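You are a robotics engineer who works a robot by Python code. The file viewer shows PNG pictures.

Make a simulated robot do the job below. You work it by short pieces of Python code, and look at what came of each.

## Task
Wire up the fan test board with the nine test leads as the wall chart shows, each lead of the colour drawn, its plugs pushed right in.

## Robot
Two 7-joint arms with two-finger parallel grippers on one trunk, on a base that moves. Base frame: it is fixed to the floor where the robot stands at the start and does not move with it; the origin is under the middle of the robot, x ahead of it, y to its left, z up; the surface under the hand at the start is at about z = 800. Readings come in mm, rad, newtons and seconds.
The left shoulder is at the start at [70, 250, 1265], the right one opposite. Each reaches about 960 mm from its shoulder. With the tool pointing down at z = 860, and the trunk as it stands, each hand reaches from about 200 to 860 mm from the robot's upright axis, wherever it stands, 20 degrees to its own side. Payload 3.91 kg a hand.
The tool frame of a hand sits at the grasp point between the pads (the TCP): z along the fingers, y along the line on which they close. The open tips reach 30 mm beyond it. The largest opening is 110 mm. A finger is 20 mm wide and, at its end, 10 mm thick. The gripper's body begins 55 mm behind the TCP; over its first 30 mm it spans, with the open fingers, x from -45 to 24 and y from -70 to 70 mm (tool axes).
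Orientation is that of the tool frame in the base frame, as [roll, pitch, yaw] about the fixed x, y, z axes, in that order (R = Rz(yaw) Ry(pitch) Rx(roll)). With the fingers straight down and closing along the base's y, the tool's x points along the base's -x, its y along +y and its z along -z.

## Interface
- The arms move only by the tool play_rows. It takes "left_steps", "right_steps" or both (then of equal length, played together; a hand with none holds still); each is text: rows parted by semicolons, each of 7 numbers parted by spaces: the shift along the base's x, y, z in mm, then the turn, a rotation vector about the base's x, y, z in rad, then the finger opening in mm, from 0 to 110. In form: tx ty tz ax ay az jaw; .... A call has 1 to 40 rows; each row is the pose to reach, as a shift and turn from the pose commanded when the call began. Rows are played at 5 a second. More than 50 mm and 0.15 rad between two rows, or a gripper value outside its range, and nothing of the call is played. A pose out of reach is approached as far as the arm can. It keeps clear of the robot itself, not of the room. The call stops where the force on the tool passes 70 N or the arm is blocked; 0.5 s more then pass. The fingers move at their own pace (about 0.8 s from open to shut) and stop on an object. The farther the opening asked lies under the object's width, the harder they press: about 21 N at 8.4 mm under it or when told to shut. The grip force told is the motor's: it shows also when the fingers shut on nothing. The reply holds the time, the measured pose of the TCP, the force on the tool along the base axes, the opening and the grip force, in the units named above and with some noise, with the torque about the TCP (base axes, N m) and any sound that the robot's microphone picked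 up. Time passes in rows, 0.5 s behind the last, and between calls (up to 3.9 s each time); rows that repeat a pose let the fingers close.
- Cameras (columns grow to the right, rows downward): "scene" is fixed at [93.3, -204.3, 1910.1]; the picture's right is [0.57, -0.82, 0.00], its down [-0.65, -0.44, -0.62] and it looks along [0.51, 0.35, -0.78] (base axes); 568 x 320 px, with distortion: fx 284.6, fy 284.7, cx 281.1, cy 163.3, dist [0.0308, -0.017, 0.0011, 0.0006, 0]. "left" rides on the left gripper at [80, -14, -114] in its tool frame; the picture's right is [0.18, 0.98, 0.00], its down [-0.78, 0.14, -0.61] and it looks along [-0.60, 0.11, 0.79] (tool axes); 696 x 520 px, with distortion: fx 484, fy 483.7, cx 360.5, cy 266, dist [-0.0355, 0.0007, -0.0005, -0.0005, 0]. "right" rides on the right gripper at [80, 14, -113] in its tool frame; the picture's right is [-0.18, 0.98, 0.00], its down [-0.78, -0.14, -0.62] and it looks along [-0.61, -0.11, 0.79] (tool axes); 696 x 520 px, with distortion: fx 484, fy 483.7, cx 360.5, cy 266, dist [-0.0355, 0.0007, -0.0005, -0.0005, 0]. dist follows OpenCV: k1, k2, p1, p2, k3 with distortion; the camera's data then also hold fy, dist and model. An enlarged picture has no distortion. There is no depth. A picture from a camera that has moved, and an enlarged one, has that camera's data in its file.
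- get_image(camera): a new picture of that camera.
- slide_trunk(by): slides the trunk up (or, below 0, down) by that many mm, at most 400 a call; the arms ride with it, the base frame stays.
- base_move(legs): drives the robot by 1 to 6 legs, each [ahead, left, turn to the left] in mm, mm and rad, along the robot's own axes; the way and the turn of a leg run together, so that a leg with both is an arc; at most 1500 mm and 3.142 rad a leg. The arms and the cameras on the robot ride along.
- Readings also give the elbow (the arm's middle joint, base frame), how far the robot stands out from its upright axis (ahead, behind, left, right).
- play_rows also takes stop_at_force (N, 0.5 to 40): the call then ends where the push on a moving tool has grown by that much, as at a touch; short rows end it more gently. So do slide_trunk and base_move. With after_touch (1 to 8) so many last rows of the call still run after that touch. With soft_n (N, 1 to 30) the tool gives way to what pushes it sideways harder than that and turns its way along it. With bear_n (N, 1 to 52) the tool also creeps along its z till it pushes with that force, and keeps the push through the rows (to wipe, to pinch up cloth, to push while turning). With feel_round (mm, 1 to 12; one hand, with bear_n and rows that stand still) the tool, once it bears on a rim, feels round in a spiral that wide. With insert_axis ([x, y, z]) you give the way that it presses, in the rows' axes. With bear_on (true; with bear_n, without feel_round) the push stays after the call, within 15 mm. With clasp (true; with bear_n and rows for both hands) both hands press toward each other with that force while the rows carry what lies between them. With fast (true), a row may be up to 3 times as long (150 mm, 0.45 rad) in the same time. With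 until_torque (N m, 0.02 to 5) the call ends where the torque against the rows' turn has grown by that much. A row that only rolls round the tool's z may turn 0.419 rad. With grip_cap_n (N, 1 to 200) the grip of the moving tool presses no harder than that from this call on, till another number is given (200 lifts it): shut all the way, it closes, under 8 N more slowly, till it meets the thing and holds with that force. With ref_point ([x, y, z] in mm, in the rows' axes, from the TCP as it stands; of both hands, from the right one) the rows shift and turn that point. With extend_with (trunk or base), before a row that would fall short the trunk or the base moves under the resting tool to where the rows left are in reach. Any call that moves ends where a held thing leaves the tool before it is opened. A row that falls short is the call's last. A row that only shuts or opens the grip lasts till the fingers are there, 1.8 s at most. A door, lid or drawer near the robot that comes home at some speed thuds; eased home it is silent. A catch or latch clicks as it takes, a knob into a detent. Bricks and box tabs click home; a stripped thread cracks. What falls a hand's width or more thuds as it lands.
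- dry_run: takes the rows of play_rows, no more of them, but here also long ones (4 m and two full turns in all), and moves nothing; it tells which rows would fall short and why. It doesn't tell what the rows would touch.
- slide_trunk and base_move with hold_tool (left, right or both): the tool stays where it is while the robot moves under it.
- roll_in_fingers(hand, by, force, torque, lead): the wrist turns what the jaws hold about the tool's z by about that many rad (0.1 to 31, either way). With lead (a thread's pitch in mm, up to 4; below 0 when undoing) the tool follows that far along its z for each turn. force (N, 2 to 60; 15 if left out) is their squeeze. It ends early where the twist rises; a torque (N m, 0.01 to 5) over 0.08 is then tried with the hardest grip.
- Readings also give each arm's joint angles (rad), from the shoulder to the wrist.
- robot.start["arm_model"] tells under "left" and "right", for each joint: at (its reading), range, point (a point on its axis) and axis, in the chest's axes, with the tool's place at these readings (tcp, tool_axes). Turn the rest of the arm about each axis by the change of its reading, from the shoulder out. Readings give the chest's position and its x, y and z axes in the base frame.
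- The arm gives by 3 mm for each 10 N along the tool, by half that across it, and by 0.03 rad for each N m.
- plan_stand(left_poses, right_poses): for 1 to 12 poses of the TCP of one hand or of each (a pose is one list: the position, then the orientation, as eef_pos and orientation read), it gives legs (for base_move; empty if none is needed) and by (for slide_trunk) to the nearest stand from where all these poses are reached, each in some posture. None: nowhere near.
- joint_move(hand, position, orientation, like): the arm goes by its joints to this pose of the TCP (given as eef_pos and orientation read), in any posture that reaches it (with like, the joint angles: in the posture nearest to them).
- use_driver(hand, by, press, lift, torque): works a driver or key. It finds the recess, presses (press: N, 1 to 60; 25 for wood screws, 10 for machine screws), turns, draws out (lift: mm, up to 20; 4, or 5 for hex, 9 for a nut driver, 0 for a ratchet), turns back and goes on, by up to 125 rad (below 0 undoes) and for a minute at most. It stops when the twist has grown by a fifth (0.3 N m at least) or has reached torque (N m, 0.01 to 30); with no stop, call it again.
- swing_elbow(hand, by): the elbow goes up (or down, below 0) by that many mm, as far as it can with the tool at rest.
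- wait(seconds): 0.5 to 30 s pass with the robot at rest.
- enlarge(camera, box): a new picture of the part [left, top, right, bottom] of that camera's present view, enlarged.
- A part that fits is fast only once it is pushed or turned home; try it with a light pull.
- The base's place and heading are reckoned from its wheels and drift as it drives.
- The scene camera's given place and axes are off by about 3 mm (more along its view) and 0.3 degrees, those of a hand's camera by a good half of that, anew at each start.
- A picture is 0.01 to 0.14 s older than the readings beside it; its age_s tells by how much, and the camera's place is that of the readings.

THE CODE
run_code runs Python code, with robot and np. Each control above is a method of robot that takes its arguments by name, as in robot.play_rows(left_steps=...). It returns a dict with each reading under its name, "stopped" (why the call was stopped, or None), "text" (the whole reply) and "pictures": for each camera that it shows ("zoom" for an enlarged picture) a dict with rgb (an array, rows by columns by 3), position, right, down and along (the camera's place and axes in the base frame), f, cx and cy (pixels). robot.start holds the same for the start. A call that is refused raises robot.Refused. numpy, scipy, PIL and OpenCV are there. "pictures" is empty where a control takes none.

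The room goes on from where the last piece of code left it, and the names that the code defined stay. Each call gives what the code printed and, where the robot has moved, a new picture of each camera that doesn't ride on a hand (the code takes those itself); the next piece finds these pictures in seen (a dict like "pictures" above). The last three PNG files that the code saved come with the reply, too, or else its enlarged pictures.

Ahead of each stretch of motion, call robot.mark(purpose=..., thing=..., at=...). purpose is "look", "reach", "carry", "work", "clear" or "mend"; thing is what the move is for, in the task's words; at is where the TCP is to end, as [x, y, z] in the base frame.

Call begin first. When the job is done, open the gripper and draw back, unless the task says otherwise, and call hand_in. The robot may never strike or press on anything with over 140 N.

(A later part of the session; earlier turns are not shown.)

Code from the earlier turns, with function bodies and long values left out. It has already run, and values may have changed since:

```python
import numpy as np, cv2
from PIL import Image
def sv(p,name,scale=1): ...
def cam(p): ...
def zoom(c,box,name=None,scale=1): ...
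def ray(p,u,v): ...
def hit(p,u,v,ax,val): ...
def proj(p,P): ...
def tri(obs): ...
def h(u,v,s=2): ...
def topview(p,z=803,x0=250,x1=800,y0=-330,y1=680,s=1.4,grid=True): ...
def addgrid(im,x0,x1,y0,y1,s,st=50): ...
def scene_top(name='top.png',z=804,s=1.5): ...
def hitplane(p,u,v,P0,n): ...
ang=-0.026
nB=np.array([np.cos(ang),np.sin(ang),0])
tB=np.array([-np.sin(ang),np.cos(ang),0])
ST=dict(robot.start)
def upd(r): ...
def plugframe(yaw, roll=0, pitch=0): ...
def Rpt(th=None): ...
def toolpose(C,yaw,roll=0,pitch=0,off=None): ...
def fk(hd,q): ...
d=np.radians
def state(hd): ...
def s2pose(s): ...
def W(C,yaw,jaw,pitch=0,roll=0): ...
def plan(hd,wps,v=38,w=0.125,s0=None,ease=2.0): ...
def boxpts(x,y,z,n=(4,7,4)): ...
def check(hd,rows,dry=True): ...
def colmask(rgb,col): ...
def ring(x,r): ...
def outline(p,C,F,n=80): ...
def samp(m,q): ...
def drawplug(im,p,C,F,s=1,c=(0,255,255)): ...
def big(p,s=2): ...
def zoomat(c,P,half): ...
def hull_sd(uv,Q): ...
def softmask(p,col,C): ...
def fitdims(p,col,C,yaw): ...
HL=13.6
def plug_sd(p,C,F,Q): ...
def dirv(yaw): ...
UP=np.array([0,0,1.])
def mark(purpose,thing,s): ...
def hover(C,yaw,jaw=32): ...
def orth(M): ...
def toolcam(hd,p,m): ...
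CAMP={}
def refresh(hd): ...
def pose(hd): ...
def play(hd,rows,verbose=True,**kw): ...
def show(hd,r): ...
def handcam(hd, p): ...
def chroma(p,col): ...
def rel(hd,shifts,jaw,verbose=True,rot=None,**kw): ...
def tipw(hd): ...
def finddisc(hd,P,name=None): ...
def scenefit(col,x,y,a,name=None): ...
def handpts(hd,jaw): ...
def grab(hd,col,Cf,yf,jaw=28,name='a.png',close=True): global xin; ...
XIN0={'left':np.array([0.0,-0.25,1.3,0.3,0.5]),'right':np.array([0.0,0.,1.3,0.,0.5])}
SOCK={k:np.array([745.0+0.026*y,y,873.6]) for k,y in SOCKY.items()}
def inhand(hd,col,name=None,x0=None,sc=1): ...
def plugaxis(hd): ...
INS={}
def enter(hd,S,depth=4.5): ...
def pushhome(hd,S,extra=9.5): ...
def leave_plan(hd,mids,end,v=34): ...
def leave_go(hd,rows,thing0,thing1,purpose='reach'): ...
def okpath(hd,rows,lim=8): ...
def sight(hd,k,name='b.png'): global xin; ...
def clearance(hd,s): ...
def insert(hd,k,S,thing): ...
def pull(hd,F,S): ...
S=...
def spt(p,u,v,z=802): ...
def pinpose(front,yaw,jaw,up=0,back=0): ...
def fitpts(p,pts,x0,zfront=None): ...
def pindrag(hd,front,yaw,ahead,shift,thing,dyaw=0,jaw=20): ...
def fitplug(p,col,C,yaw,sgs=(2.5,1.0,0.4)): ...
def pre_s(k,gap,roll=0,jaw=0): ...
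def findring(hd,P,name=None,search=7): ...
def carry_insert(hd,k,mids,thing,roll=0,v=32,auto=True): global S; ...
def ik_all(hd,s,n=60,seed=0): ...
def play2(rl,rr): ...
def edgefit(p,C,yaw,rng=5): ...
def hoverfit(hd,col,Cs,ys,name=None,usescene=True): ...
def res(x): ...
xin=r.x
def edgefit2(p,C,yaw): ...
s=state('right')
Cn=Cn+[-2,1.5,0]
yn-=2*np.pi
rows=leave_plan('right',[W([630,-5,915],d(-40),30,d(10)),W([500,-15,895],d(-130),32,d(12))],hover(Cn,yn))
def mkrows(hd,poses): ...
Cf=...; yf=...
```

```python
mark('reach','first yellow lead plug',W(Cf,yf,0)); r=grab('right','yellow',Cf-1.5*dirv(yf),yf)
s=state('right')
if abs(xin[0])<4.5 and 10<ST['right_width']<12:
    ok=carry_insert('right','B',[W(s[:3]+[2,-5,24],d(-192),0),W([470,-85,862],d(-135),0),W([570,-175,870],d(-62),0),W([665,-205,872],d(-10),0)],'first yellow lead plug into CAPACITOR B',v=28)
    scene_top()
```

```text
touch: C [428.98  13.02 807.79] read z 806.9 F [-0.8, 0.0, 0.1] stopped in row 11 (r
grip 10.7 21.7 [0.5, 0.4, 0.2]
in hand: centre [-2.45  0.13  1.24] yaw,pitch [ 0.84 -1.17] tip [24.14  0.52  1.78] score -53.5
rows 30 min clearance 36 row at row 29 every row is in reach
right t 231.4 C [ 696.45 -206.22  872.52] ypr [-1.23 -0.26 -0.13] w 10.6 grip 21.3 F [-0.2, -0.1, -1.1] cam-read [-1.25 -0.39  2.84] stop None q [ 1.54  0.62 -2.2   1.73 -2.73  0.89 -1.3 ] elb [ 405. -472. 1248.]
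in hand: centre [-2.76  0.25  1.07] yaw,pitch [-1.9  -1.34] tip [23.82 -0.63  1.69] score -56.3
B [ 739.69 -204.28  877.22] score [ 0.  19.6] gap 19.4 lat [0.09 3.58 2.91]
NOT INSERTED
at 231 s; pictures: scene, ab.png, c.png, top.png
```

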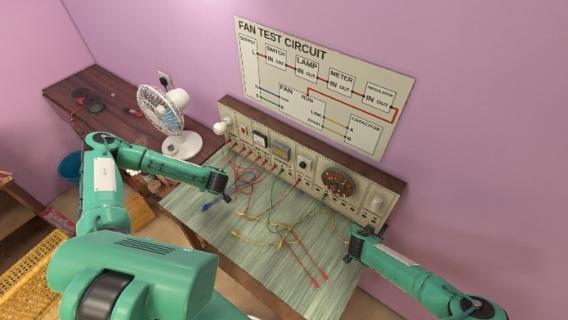

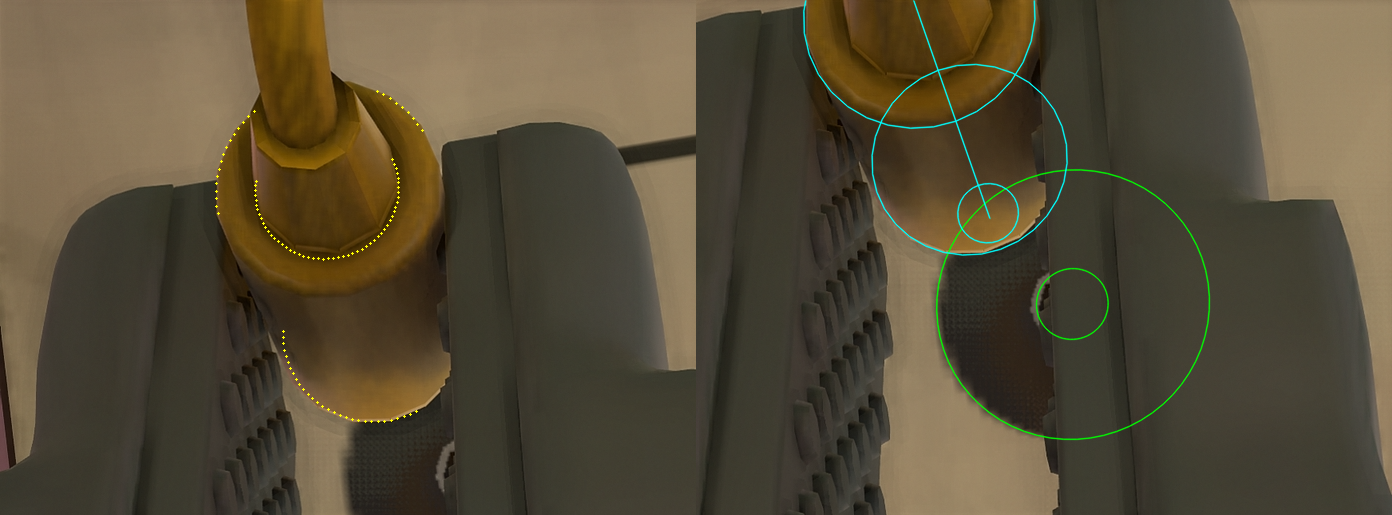

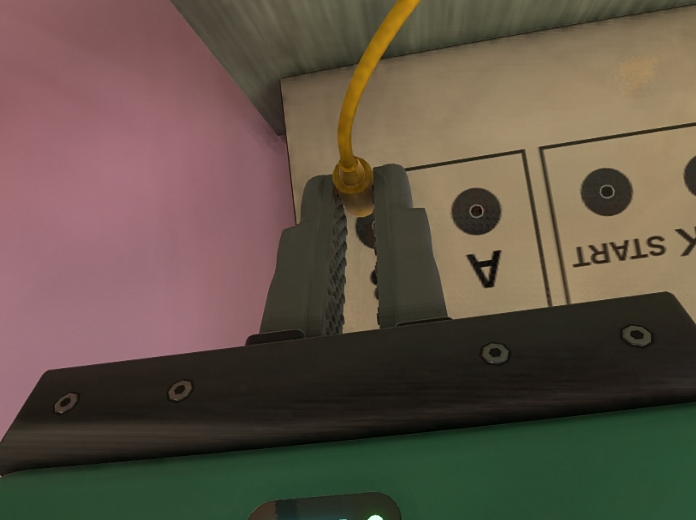

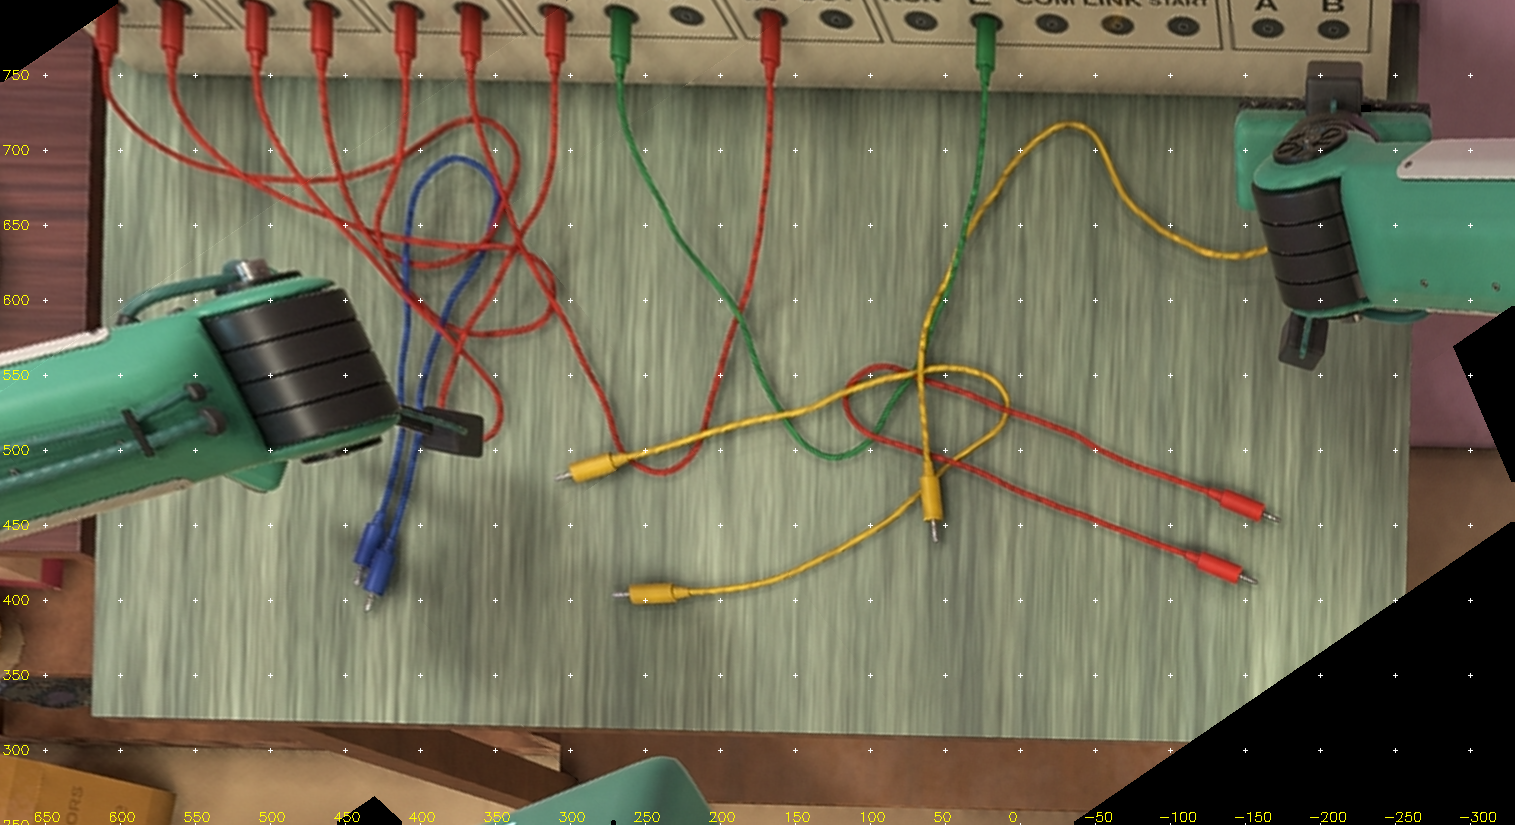

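```python
SA,sa=findring('right',SOCK['A']); SS,ss=findring('right',SOCK['START']); print(SA,sa,SS,ss,(SS-SA)@tB,'B from A',SA-41*tB,'B seen',S)
S=(S+SA-41*tB)/2
ok=insert('right','B',S,'first yellow lead plug into CAPACITOR B')
finddisc('right',S,'a.png')
sv(zoomat('scene',[480,60,802],28),'b.png',2)
```

```text
[ 740.73 -164.24  877.26] [49.9 79.1] [ 742.08 -112.3   877.22] [50.  82.5] 51.95780958978366 B from A [ 739.66 -205.23  877.26] B seen [ 739.69 -204.28  877.22]
gap 19.4 lat [0.08 3.11 2.93] turn [0.04 1.6  1.63]
entered: F [-3.6  0.2  1.1] tip depth 3.9 None []
pushed: F [-23.1  -1.    2. ] tip depth 13.1 None ['heard: snap']
pull: F [0.9, -0.4, 2.5] tip depth 13.4 []
at 236 s; pictures: scene, a.png, b.png
```

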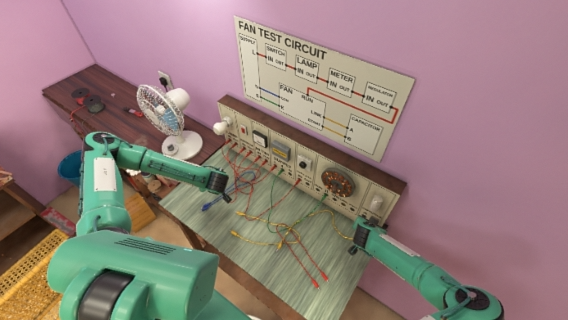

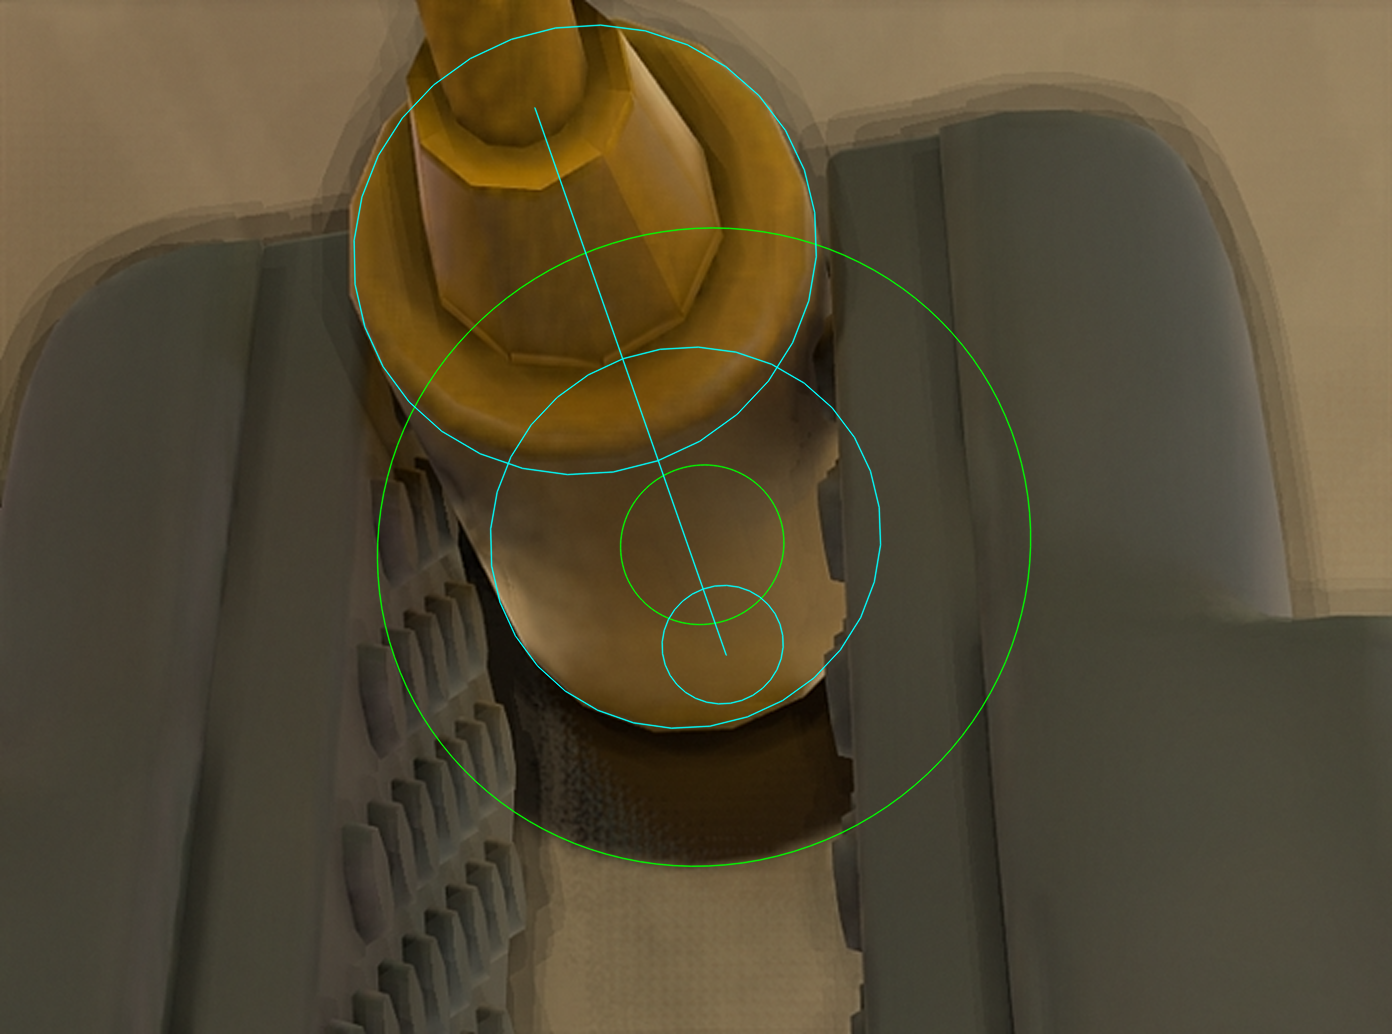

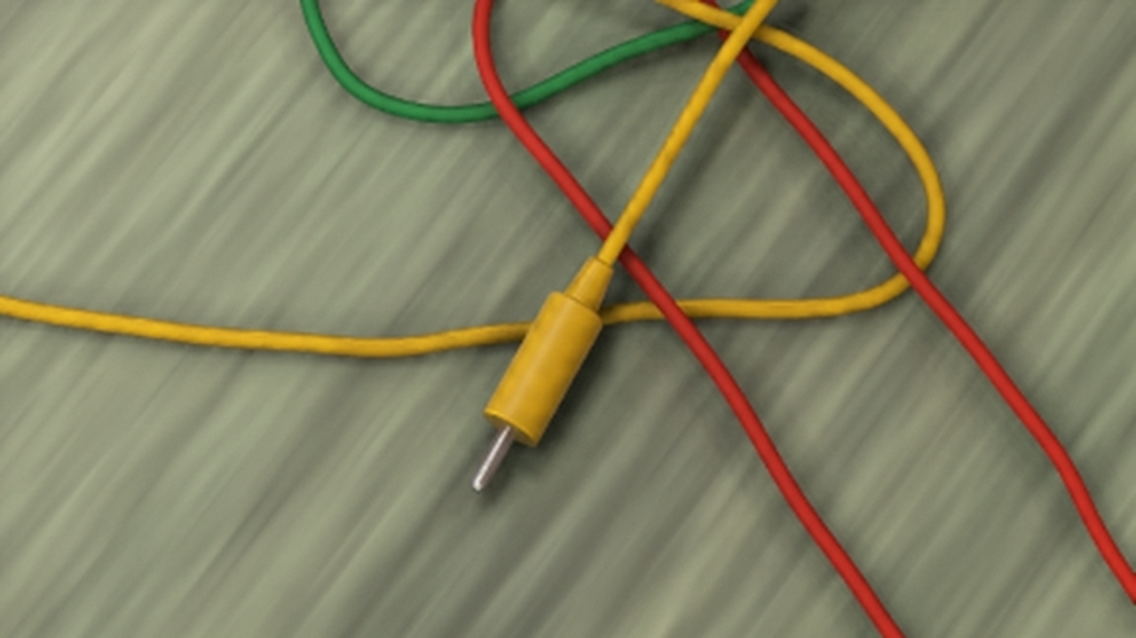

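```python
pz=zoomat('scene',[480,60,802],28)
fz=spt(pz,511,428)+[-2,1.5,0]; yn=np.arctan2(*(spt(pz,478,490,800.5)-spt(pz,603,262,807))[[1,0]]); yn=yn-2*np.pi*(yn>0); Cn=fz-HL*dirv(yn); print(fz,np.degrees(yn),Cn)
hv=hover(Cn,yn,24); hv[4]=d(8)
rows=leave_plan('right',[W([630,-165,910],d(-40),28,d(10)),W([520,-20,895],d(-125),26,d(14))],hv)
if okpath('right',rows):
    leave_go('right',rows,'first yellow lead plug in CAPACITOR B','first yellow lead, free plug')
    pc=zoomat('right',Cn,110); sv(pc,'a.png',2); sv(CAMP['right'][2],'c.png',1)
```

```text
[457.32  61.   806.9 ] -174.63374772154495 [470.86  62.27 806.9 ]
rows 28 min clearance 7 row at row 0 every row is in reach
at 236 s; pictures: scene, 725_zoom.png
```

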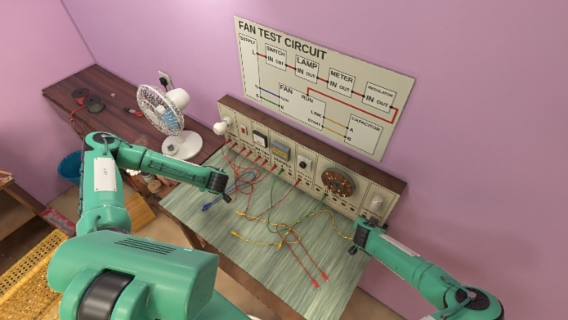

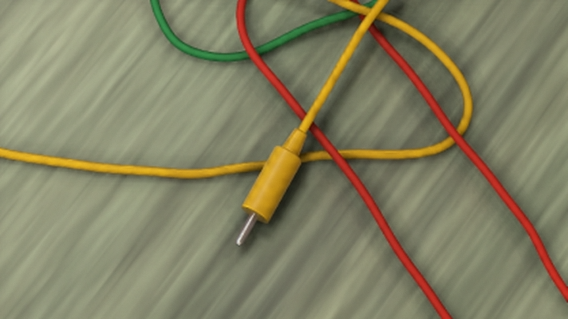

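```python
print([round(clearance('right',x)[0]) for x in rows])
if min(clearance('right',x)[0] for x in rows[2:])>10:
    leave_go('right',rows,'first yellow lead plug in CAPACITOR B','first yellow lead, free plug')
    pc=zoomat('right',Cn,110); sv(pc,'a.png',2); sv(CAMP['right'][2],'c.png',1)
```

```text
[7, 28, 45, 51, 55, 57, 56, 57, 59, 60, 58, 57, 57, 59, 61, 63, 65, 67, 69, 69, 61, 55, 53, 54, 52, 46, 45, 46]
right t 243.1 C [482.63  64.13 838.95] ypr [-174.49    8.34    0.41] w 23.6 grip 0.0 F [-1.0, 0.5, 0.4] cam-read [-1.26 -0.27  2.93] stop None q [ 1.25  0.02 -1.77  1.11 -1.23  1.6   0.99] elb [ 449. -236. 1135.]
at 243 s; pictures: scene, a.png, c.png
```

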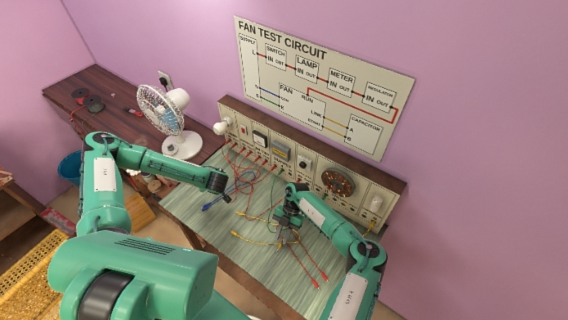

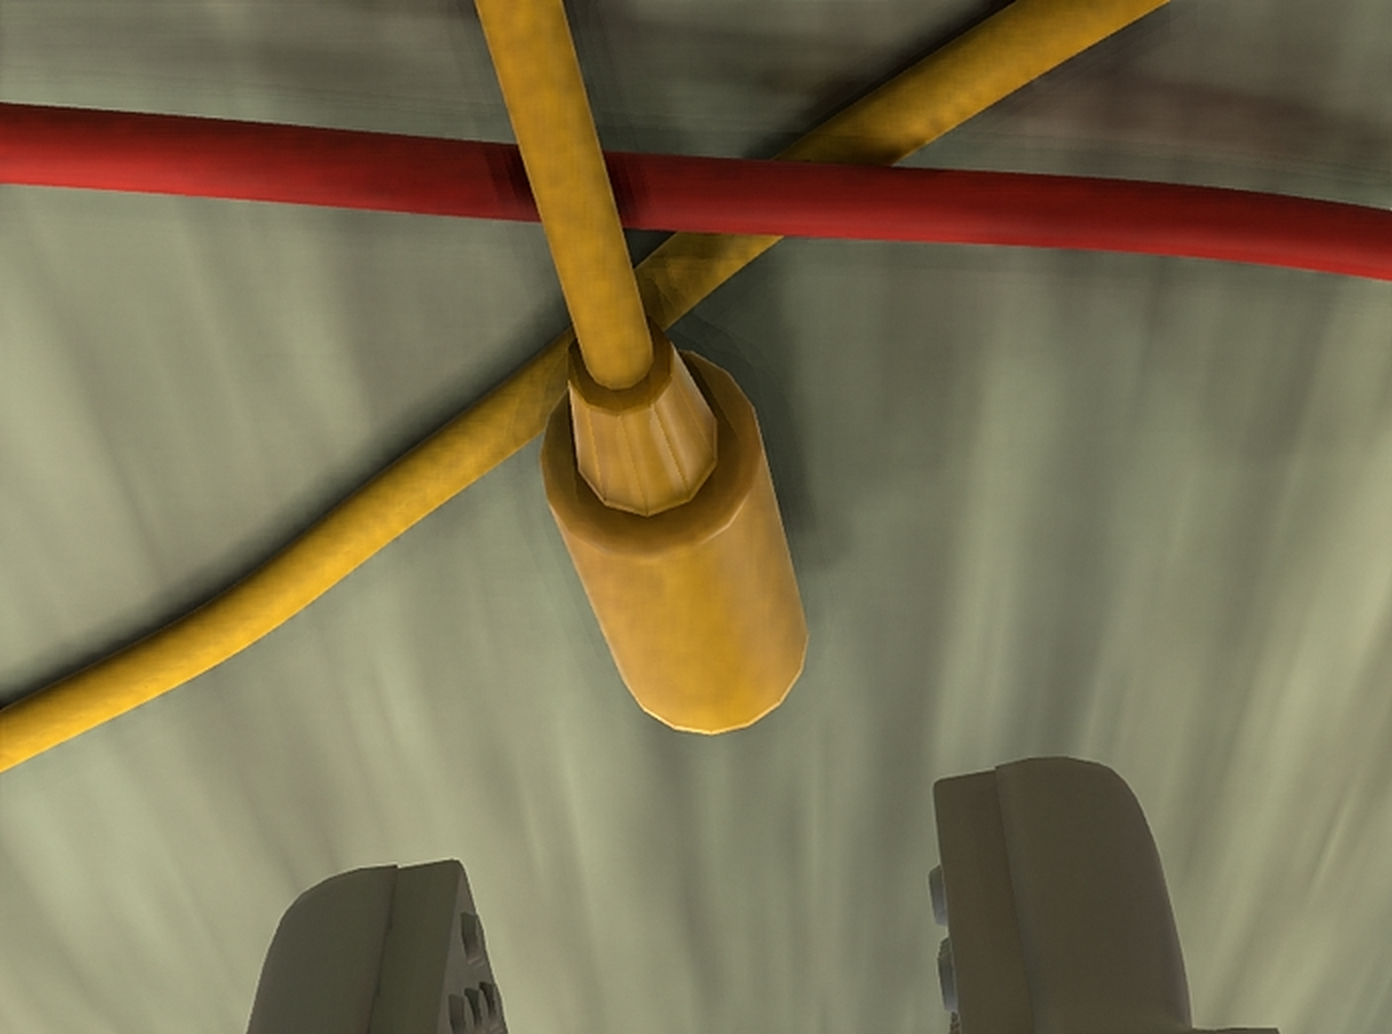

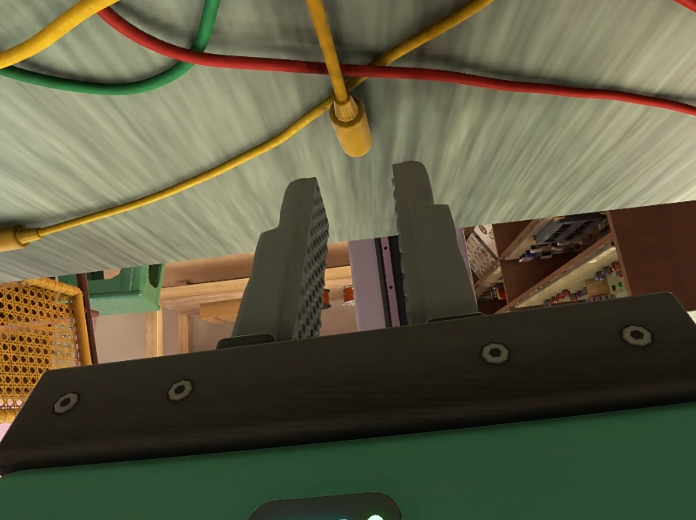

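```python
x1,e1=fitpts(pc,[(HL,(711,643)),(-HL,(651,452)),(-HL-10.6,(620,364))],[471,62,810,-174,8],808.6); print(x1,e1)
F1=plugframe(d(x1[3]),0,d(x1[4])); im=big(pc,2); drawplug(im,pc,x1[:3],F1,2); Image.fromarray(im).save('a.png')
for uv in[(700,270),(550,385),(400,490),(230,620),(100,690)]: print(plugframe(d(x1[3])).inv().apply(hit(pc,*h(*uv),2,804.4)-x1[:3]))
```

```text
[ 473.02   63.23  810.45 -175.28    7.83] 0.11446533333555019
[-17.48   4.24  -6.05]
[-9.89 -5.45 -6.05]
[ -2.5  -15.93  -6.05]
[  8.01 -29.47  -6.05]
[ 13.45 -39.82  -6.05]
at 243 s; pictures: a.png
```

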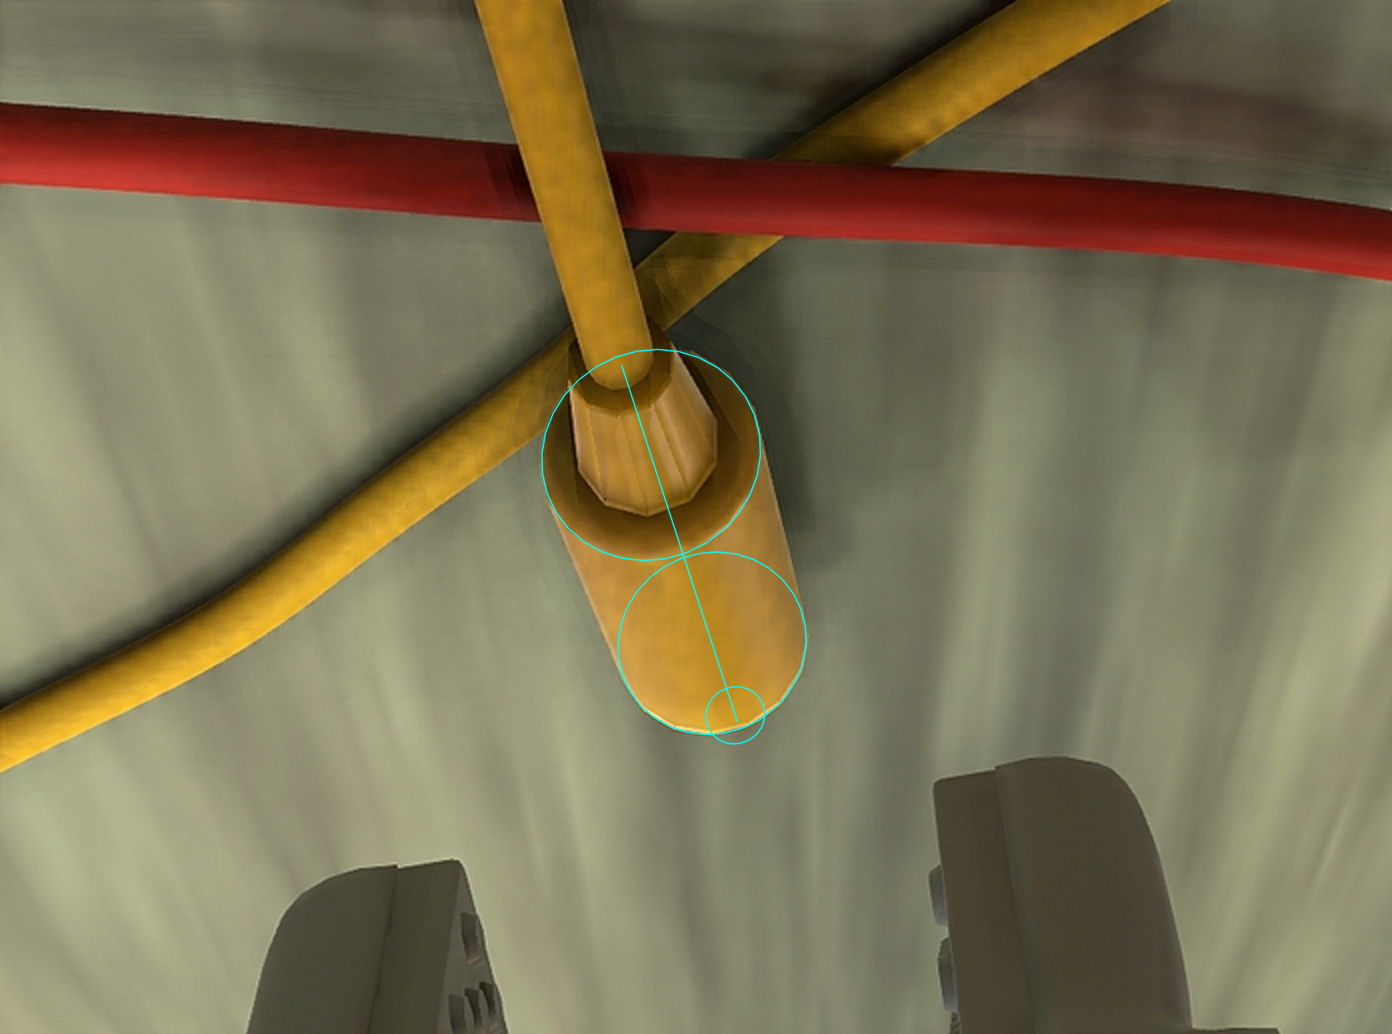

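```python
yf=d(x1[3]); Cf=np.array([x1[0],x1[1],808.3]); mark('reach','first yellow lead, free plug',W(Cf,yf,0,d(8)))
r=grab('right','yellow',Cf+13*dirv(yf),yf,jaw=22,close=False)
r=rel('right',[-dirv(yf)*a+UP*0.6 for a in(2,6,10,13,14)],22,verbose=False); print(r['right_force'])
pc=zoomat('right',Cf,80); sv(pc,'b.png',2); print(state('right'))
```

```text
touch: C [460.36  61.44 806.66] read z 807.0 F [0.2, 0.1, 0.4] stopped in row 13 (r
[-0.6, 0.5, 0.5]
[473.58  63.93 807.41  -3.05   0.14   0.    22.  ]
at 248 s; pictures: scene, b.png
```

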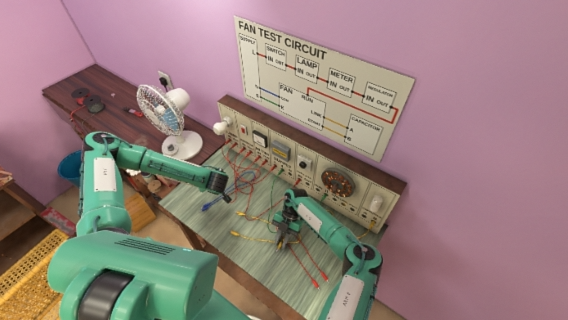

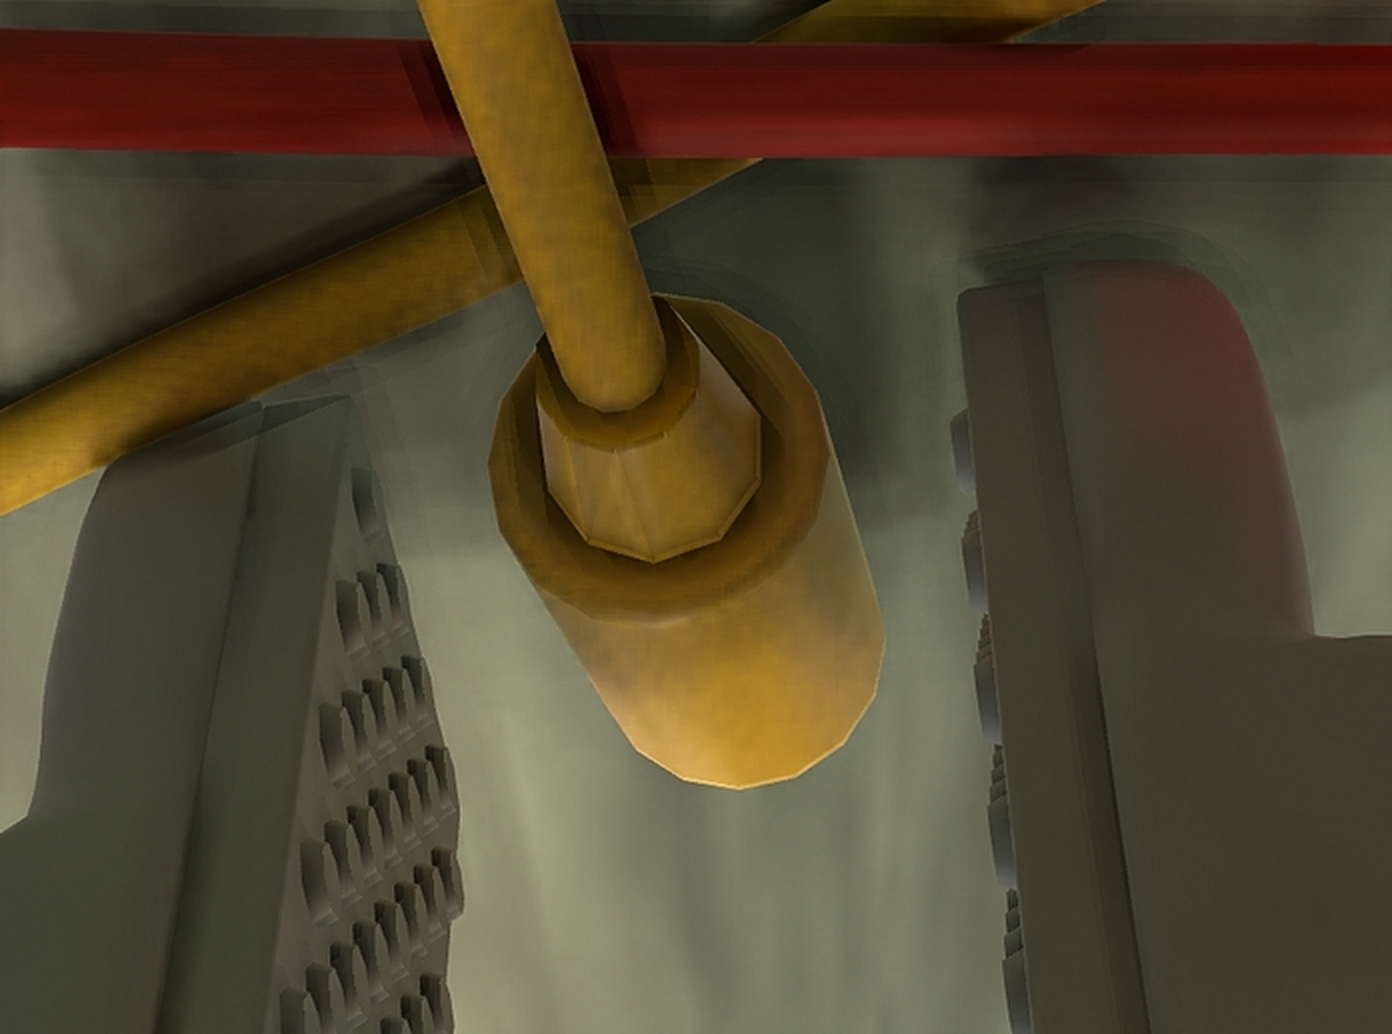

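```python
def pre_s(k,gap,roll=0,jaw=0): 
    rt=CUR[0]=='right'
    return W(SOCK[k]-(HL+13+gap+xin[0])*nB+((1.0 if rt else -0.4)-xin[2])*UP+(2.0 if rt else -0.8)*tB,ang,jaw,0,d(roll))
CUR=['right']
def carry_insert(hd,k,mids,thing,roll=0,v=30,auto=True):
    global S
    CUR[0]=hd; rows=plan(hd,mids+[pre_s(k,19,roll)],v=v)
    if not okpath(hd,rows): return False
    mark('carry',thing,rows[-1]); r=play(hd,rows)
    if r['stopped']: return False
    S,sc=sight(hd,k); e=S-tipw(hd)
    im=np.hstack([np.array(Image.open('a.png'))[:515],np.array(Image.open('b.png'))[:515]]); Image.fromarray(im).save('ab.png'); sv(CAMP[hd][2],'c.png',1)
    if auto and sc[0]>5 and sc[1]>7 and np.linalg.norm(e-(e@nB)*nB)<5.5 and np.abs(xin[3:]).max()<4.5 and INS['score']<-48: return insert(hd,k,S,thing)
    print('NOT INSERTED'); return False
import inspect,re,io,contextlib
_inhand=inhand
def inhand(hd,col,name=None,x0=None,sc=1):
    b=io.StringIO()
    with contextlib.redirect_stdout(b): x=_inhand(hd,col,name,x0,sc)
    print(b.getvalue().strip()); INS['score']=float(b.getvalue().split('score')[1]); return x
r=rel('right',[np.zeros(3)],0,verbose=False); print(r['right_width'],r['right_grasp_force'],r['right_force'])
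xin=inhand('right','yellow','a.png',x0=[1,0.2,3,0,0]); s=state('right')
if abs(xin[0])<4.5 and 10<ST['right_width']<12 and INS['score']<-45:
    ok=carry_insert('right','START',[W(s[:3]+[2,-4,24],d(-171),0,d(6)),W([505,-15,862],d(-118),0),W([585,-88,870],d(-55),0),W([665,-110,872],d(-10),0)],'first yellow lead plug into FAN START',v=28)
    scene_top()
```

```text
11.1 20.9 [-0.2, 0.6, -0.4]
in hand: centre [0.66 0.1  2.71] yaw,pitch [-0.98 -0.88] tip [27.25 -0.36  3.12] score -62.1
rows 27 min clearance 37 row at row 3 every row is in reach
right t 254.1 C [ 694.88 -110.6   873.92] ypr [-1.76  0.12  0.17] w 11.2 grip 21.0 F [-0.1, -0.2, 0.0] cam-read [-1.96 -0.23  2.56] stop None q [ 1.61  0.36 -2.27  1.68 -2.62  0.96 -1.15] elb [ 449. -379. 1267.]
in hand: centre [1.17 0.06 2.47] yaw,pitch [-1.21 -0.84] tip [27.76 -0.51  2.86] score -63.1
START [ 742.11 -111.02  877.66] score [14.  21.8] gap 19.5 lat [0.04 1.45 0.94]
gap 19.5 lat [0.04 1.45 0.94] turn [0.02 0.72 1.49]
entered: F [-1.5 -0.5  0.9] tip depth 4.3 None []
pushed: F [-17.9  -1.7   4.6] tip depth 13.4 None ['heard: snap']
pull: F [3.7, 1.8, 1.1] tip depth 12.9 []
at 259 s; pictures: scene, ab.png, c.png, top.png
```

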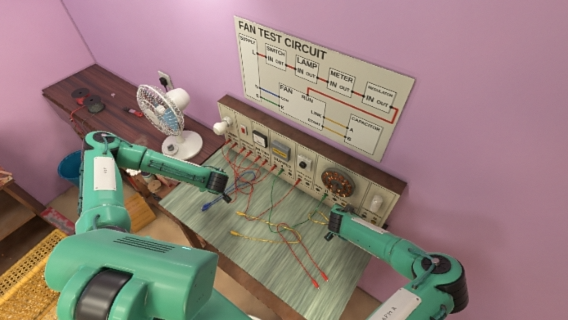

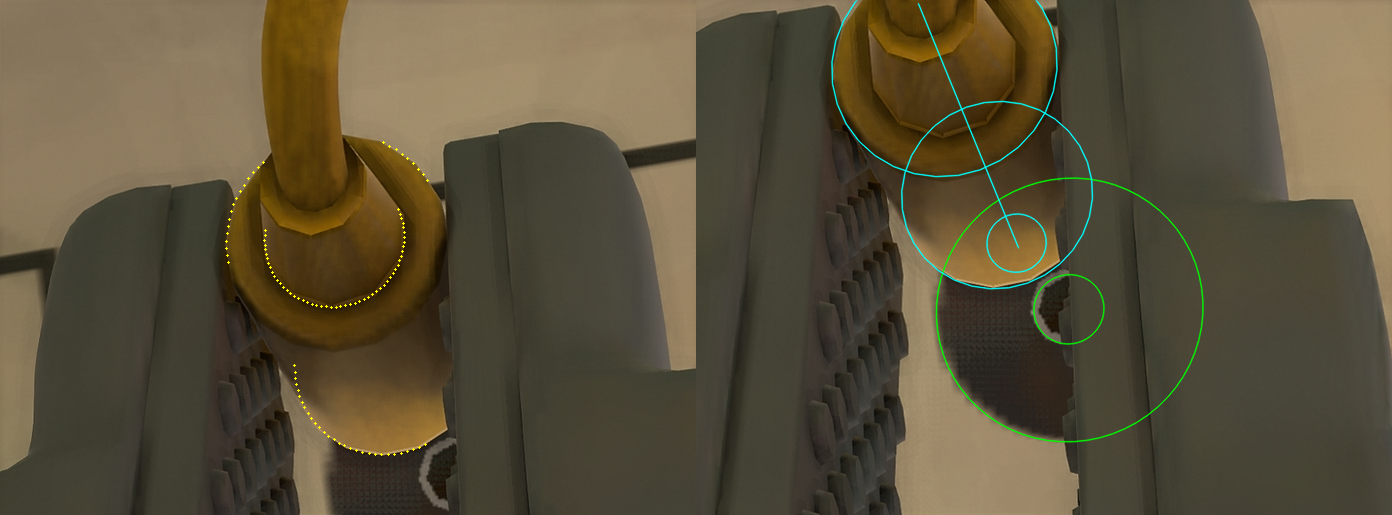

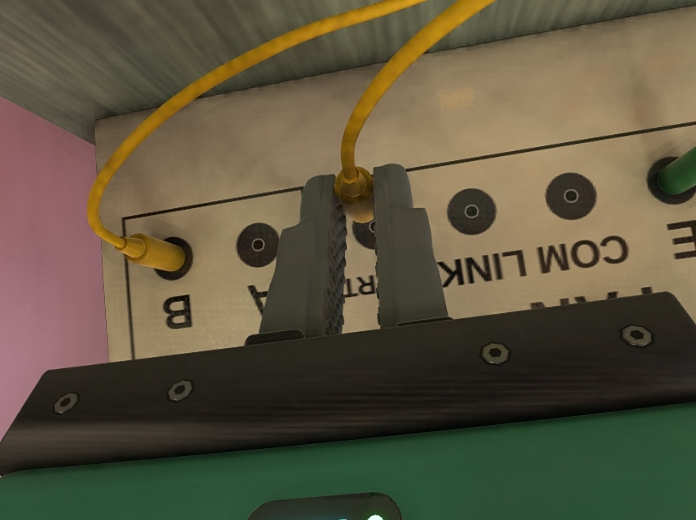

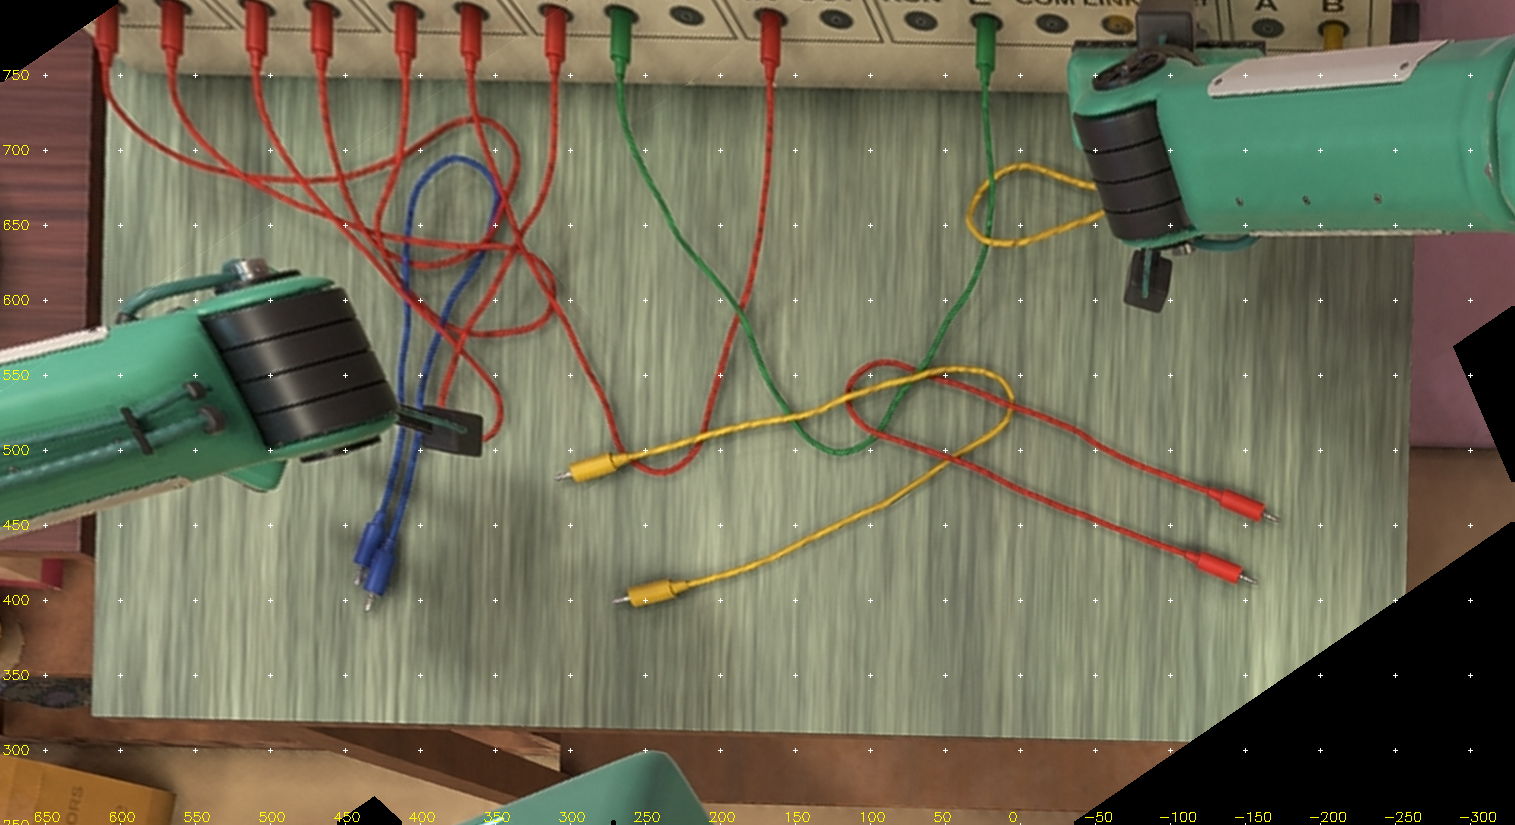

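```python
refresh('left'); SOFF=np.array([5.3,1.8,0])
Cn,yn=scenefit('yellow',489,286,103,'a.png')
PARK=W([470,-420,1000],d(-15),40,d(32))
rr=leave_plan('right',[W([630,-180,935],d(-5),32,d(10))],PARK)
rl=plan('left',[W([497,360,885],d(90),32),hover(Cn,yn)],v=22)
c1,t1=check('left',rl); c2,t2=check('right',rr)
if c1>8 and c2>6 and 'every' in t1 and 'every' in t2:
    mark('clear','first yellow lead plug in FAN START',rr[-1]); rel('right',[np.zeros(3)],26,verbose=False)
    mark('reach','second yellow lead plug',rl[-1]); r=play2(rl,rr)
    Cf,yf=hoverfit('left','yellow',Cn,yn,'b.png')
    CUR[0]='left'; xin=XIN0['left'].copy()
    check('left',np.array([W(Cf,yf,0),W([520,150,865],d(70),0),W([590,-60,870],d(25),0),pre_s('A',19),pre_s('A',-23),W([600,-150,910],d(-30),30),W([468,-145,805],d(-112),28),pre_s('RUN',-23),W([427,-130,805],d(-112),28),pre_s('RO',-23)]))
```

```text
plug [494.71 286.18 806.8 ] 106.4 (0.24, -0.1)
rows 12 min clearance 60 table at row 11 left hand would fall short: row 12 (row 12: joint 6, 7 at its end (1 is at the shoulder); short by 6.0 mm and 0.017 rad; another posture of the arm reaches the last pose; with extend_with the robot looks for a place from which the rows are in reach)
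rows 15 min clearance 17 stator at row 0 every row is in reach
at 259 s; pictures: scene, a.png
```

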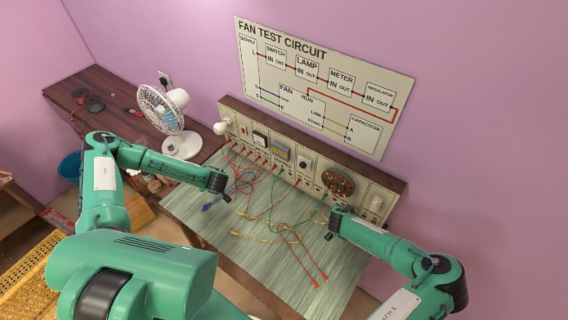

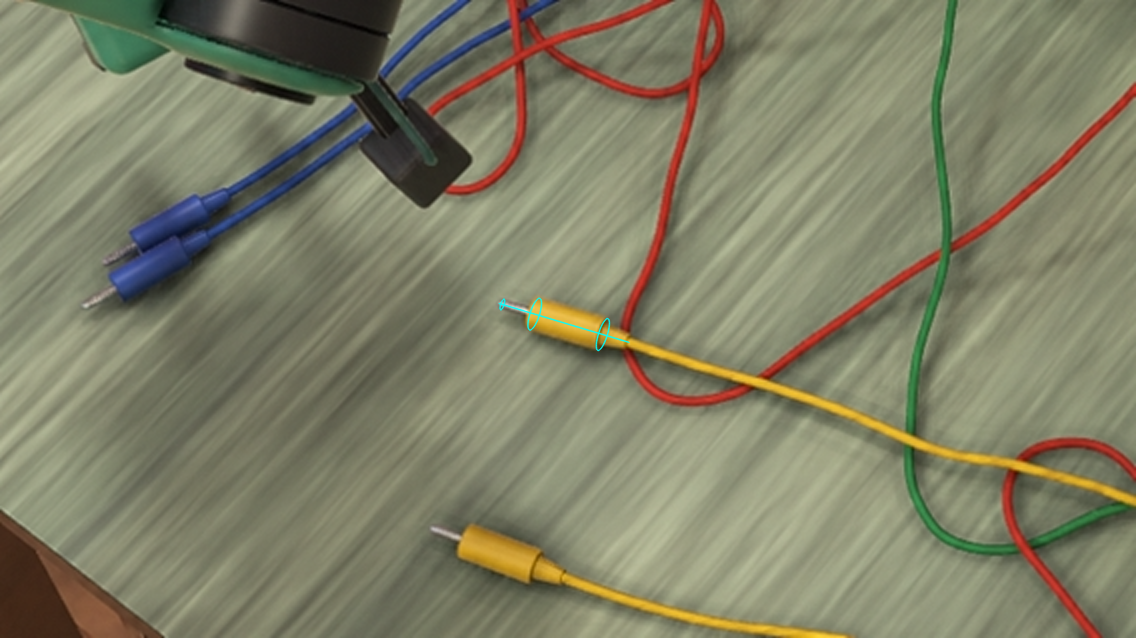

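```python
CUR[0]='left'; xin=XIN0['left'].copy()
for yy in(102,98,94):
    print('Y2',yy); check('left',np.array([W([497,360,885],d(88),32),hover(Cn,d(yy)),W(Cn-4*UP,d(yy),28)]))
for yy in(100,94,88,82):
    print('Y1',yy); check('left',np.array([W([470,330,885],d(75),32),hover([410,247,806],d(yy)),W([410,247,803],d(yy),28)]))
print('sockets and E'); check('left',np.array([W([520,150,865],d(70),0),W([590,-60,870],d(25),0),pre_s('LINK',-23)]))
o=ik_all('left',W([410,247,805],d(105),28),40); print(o[o[:,5]<0][:3]); print(o[o[:,5]>0][:3])
```

```text
Y2 102
rows 3 min clearance 24 table at row 2 every row is in reach
Y2 98
rows 3 min clearance 24 table at row 2 every row is in reach
Y2 94
rows 3 min clearance 24 table at row 2 every row is in reach
Y1 100
rows 3 min clearance 24 table at row 2 left hand would fall short: row 2, 3 (row 2: the arm would meet the robot's body; short by 39.0 mm and 0.14 rad; another posture of the arm reaches the last pose; with extend_with the robot looks for a place from which the rows are in reach)
Y1 94
rows 3 min clearance 24 table at row 2 left hand would fall short: row 2 (row 2: the arm would meet the robot's body; short by 17.0 mm and 0.052 rad; another posture of the arm reaches the last pose; with extend_with the robot looks for a place from which the rows are in reach)
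Y1 88
rows 3 min clearance 24 table at row 2 every row is in reach
Y1 82
rows 3 min clearance 24 table at row 2 every row is in reach
sockets and E
rows 3 min clearance 0 stator at row 2 left hand would fall short: row 3 (row 3: the arm would meet the other arm; short by 138.0 mm and 0.436 rad; the last pose is in reach with the trunk moved by -200.0 mm; with extend_with the robot looks for a place from which the rows are in reach)
[[   1.54    0.26   -2.46    1.8     1.53   -1.47   -2.89  461.1   339.09 1245.42    0.11]
 [   1.28    0.46   -2.09    1.8     1.27   -1.8    -2.95  419.17  412.85 1159.1     0.06]
 [  -0.02   -0.36   -0.09    1.8    -1.18   -1.91    1.59   84.24  107.54  899.02    0.04]]
[[   1.18    0.5    -1.96    1.8    -1.95    1.9     0.16  401.29  426.92 1130.61    0.11]
 [  -0.02   -0.33   -0.11    1.8     1.99    1.94   -1.53   85.14  116.93  895.61    0.07]
 [  -0.01   -0.26   -0.17    1.8     2.06    2.01   -1.5    88.93  143.39  887.49    0.  ]]
at 259 s; pictures: scene
```

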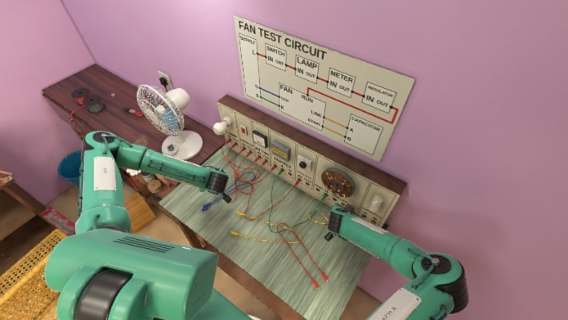

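```python
yh=d(101)
rl=plan('left',[W([497,360,885],d(88),32),hover(Cn,yh)],v=22)
c1,t1=check('left',rl)
if c1>8 and 'every' in t1:
    mark('clear','first yellow lead plug in FAN START',rr[-1]); rel('right',[np.zeros(3)],26,verbose=False)
    mark('reach','second yellow lead plug',rl[-1]); r=play2(rl,rr)
    Cf,yf=hoverfit('left','yellow',Cn,yn,'b.png')
    check('left',np.array([W(Cf,yh,0),W([520,150,865],d(70),0),W([590,-60,870],d(25),0),pre_s('A',19),pre_s('A',-23),W([600,-150,910],d(-30),30),W([468,-145,805],d(-112),28),pre_s('RUN',-13),W([427,-130,805],d(-112),28),pre_s('RO',-13)]))
```

```text
rows 12 min clearance 60 table at row 11 every row is in reach
15 every row is in reach
left t 265.2 C [497.52 275.15 838.99] ypr [100.79  -0.27   0.2 ] w 30.9 grip 0.1 F [0.4, 0.2, -0.2] cam-read [-0.03 -0.13  0.41] stop None q [ 1.16  0.56 -1.76  1.68  1.04 -2.    2.98] elb [ 390.  446. 1132.]
right t 265.2 C [ 469.14 -418.33  999.55] ypr [-15.33  32.25   0.01] w 40.1 grip 0.0 F [-0.8, -0.2, 0.2] cam-read [-0.57  0.03  1.9 ] stop None q [ 1.9   1.42 -2.1   2.19 -1.86  1.26 -2.05] elb [ 147. -644. 1287.]
hover fit [495.05 288.   807.3 ] 106.3 -61.0 scene along diff -1.7 lateral 0.9
rows 10 min clearance 4 row at row 4 every row is in reach
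at 265 s; pictures: scene, b.png
```

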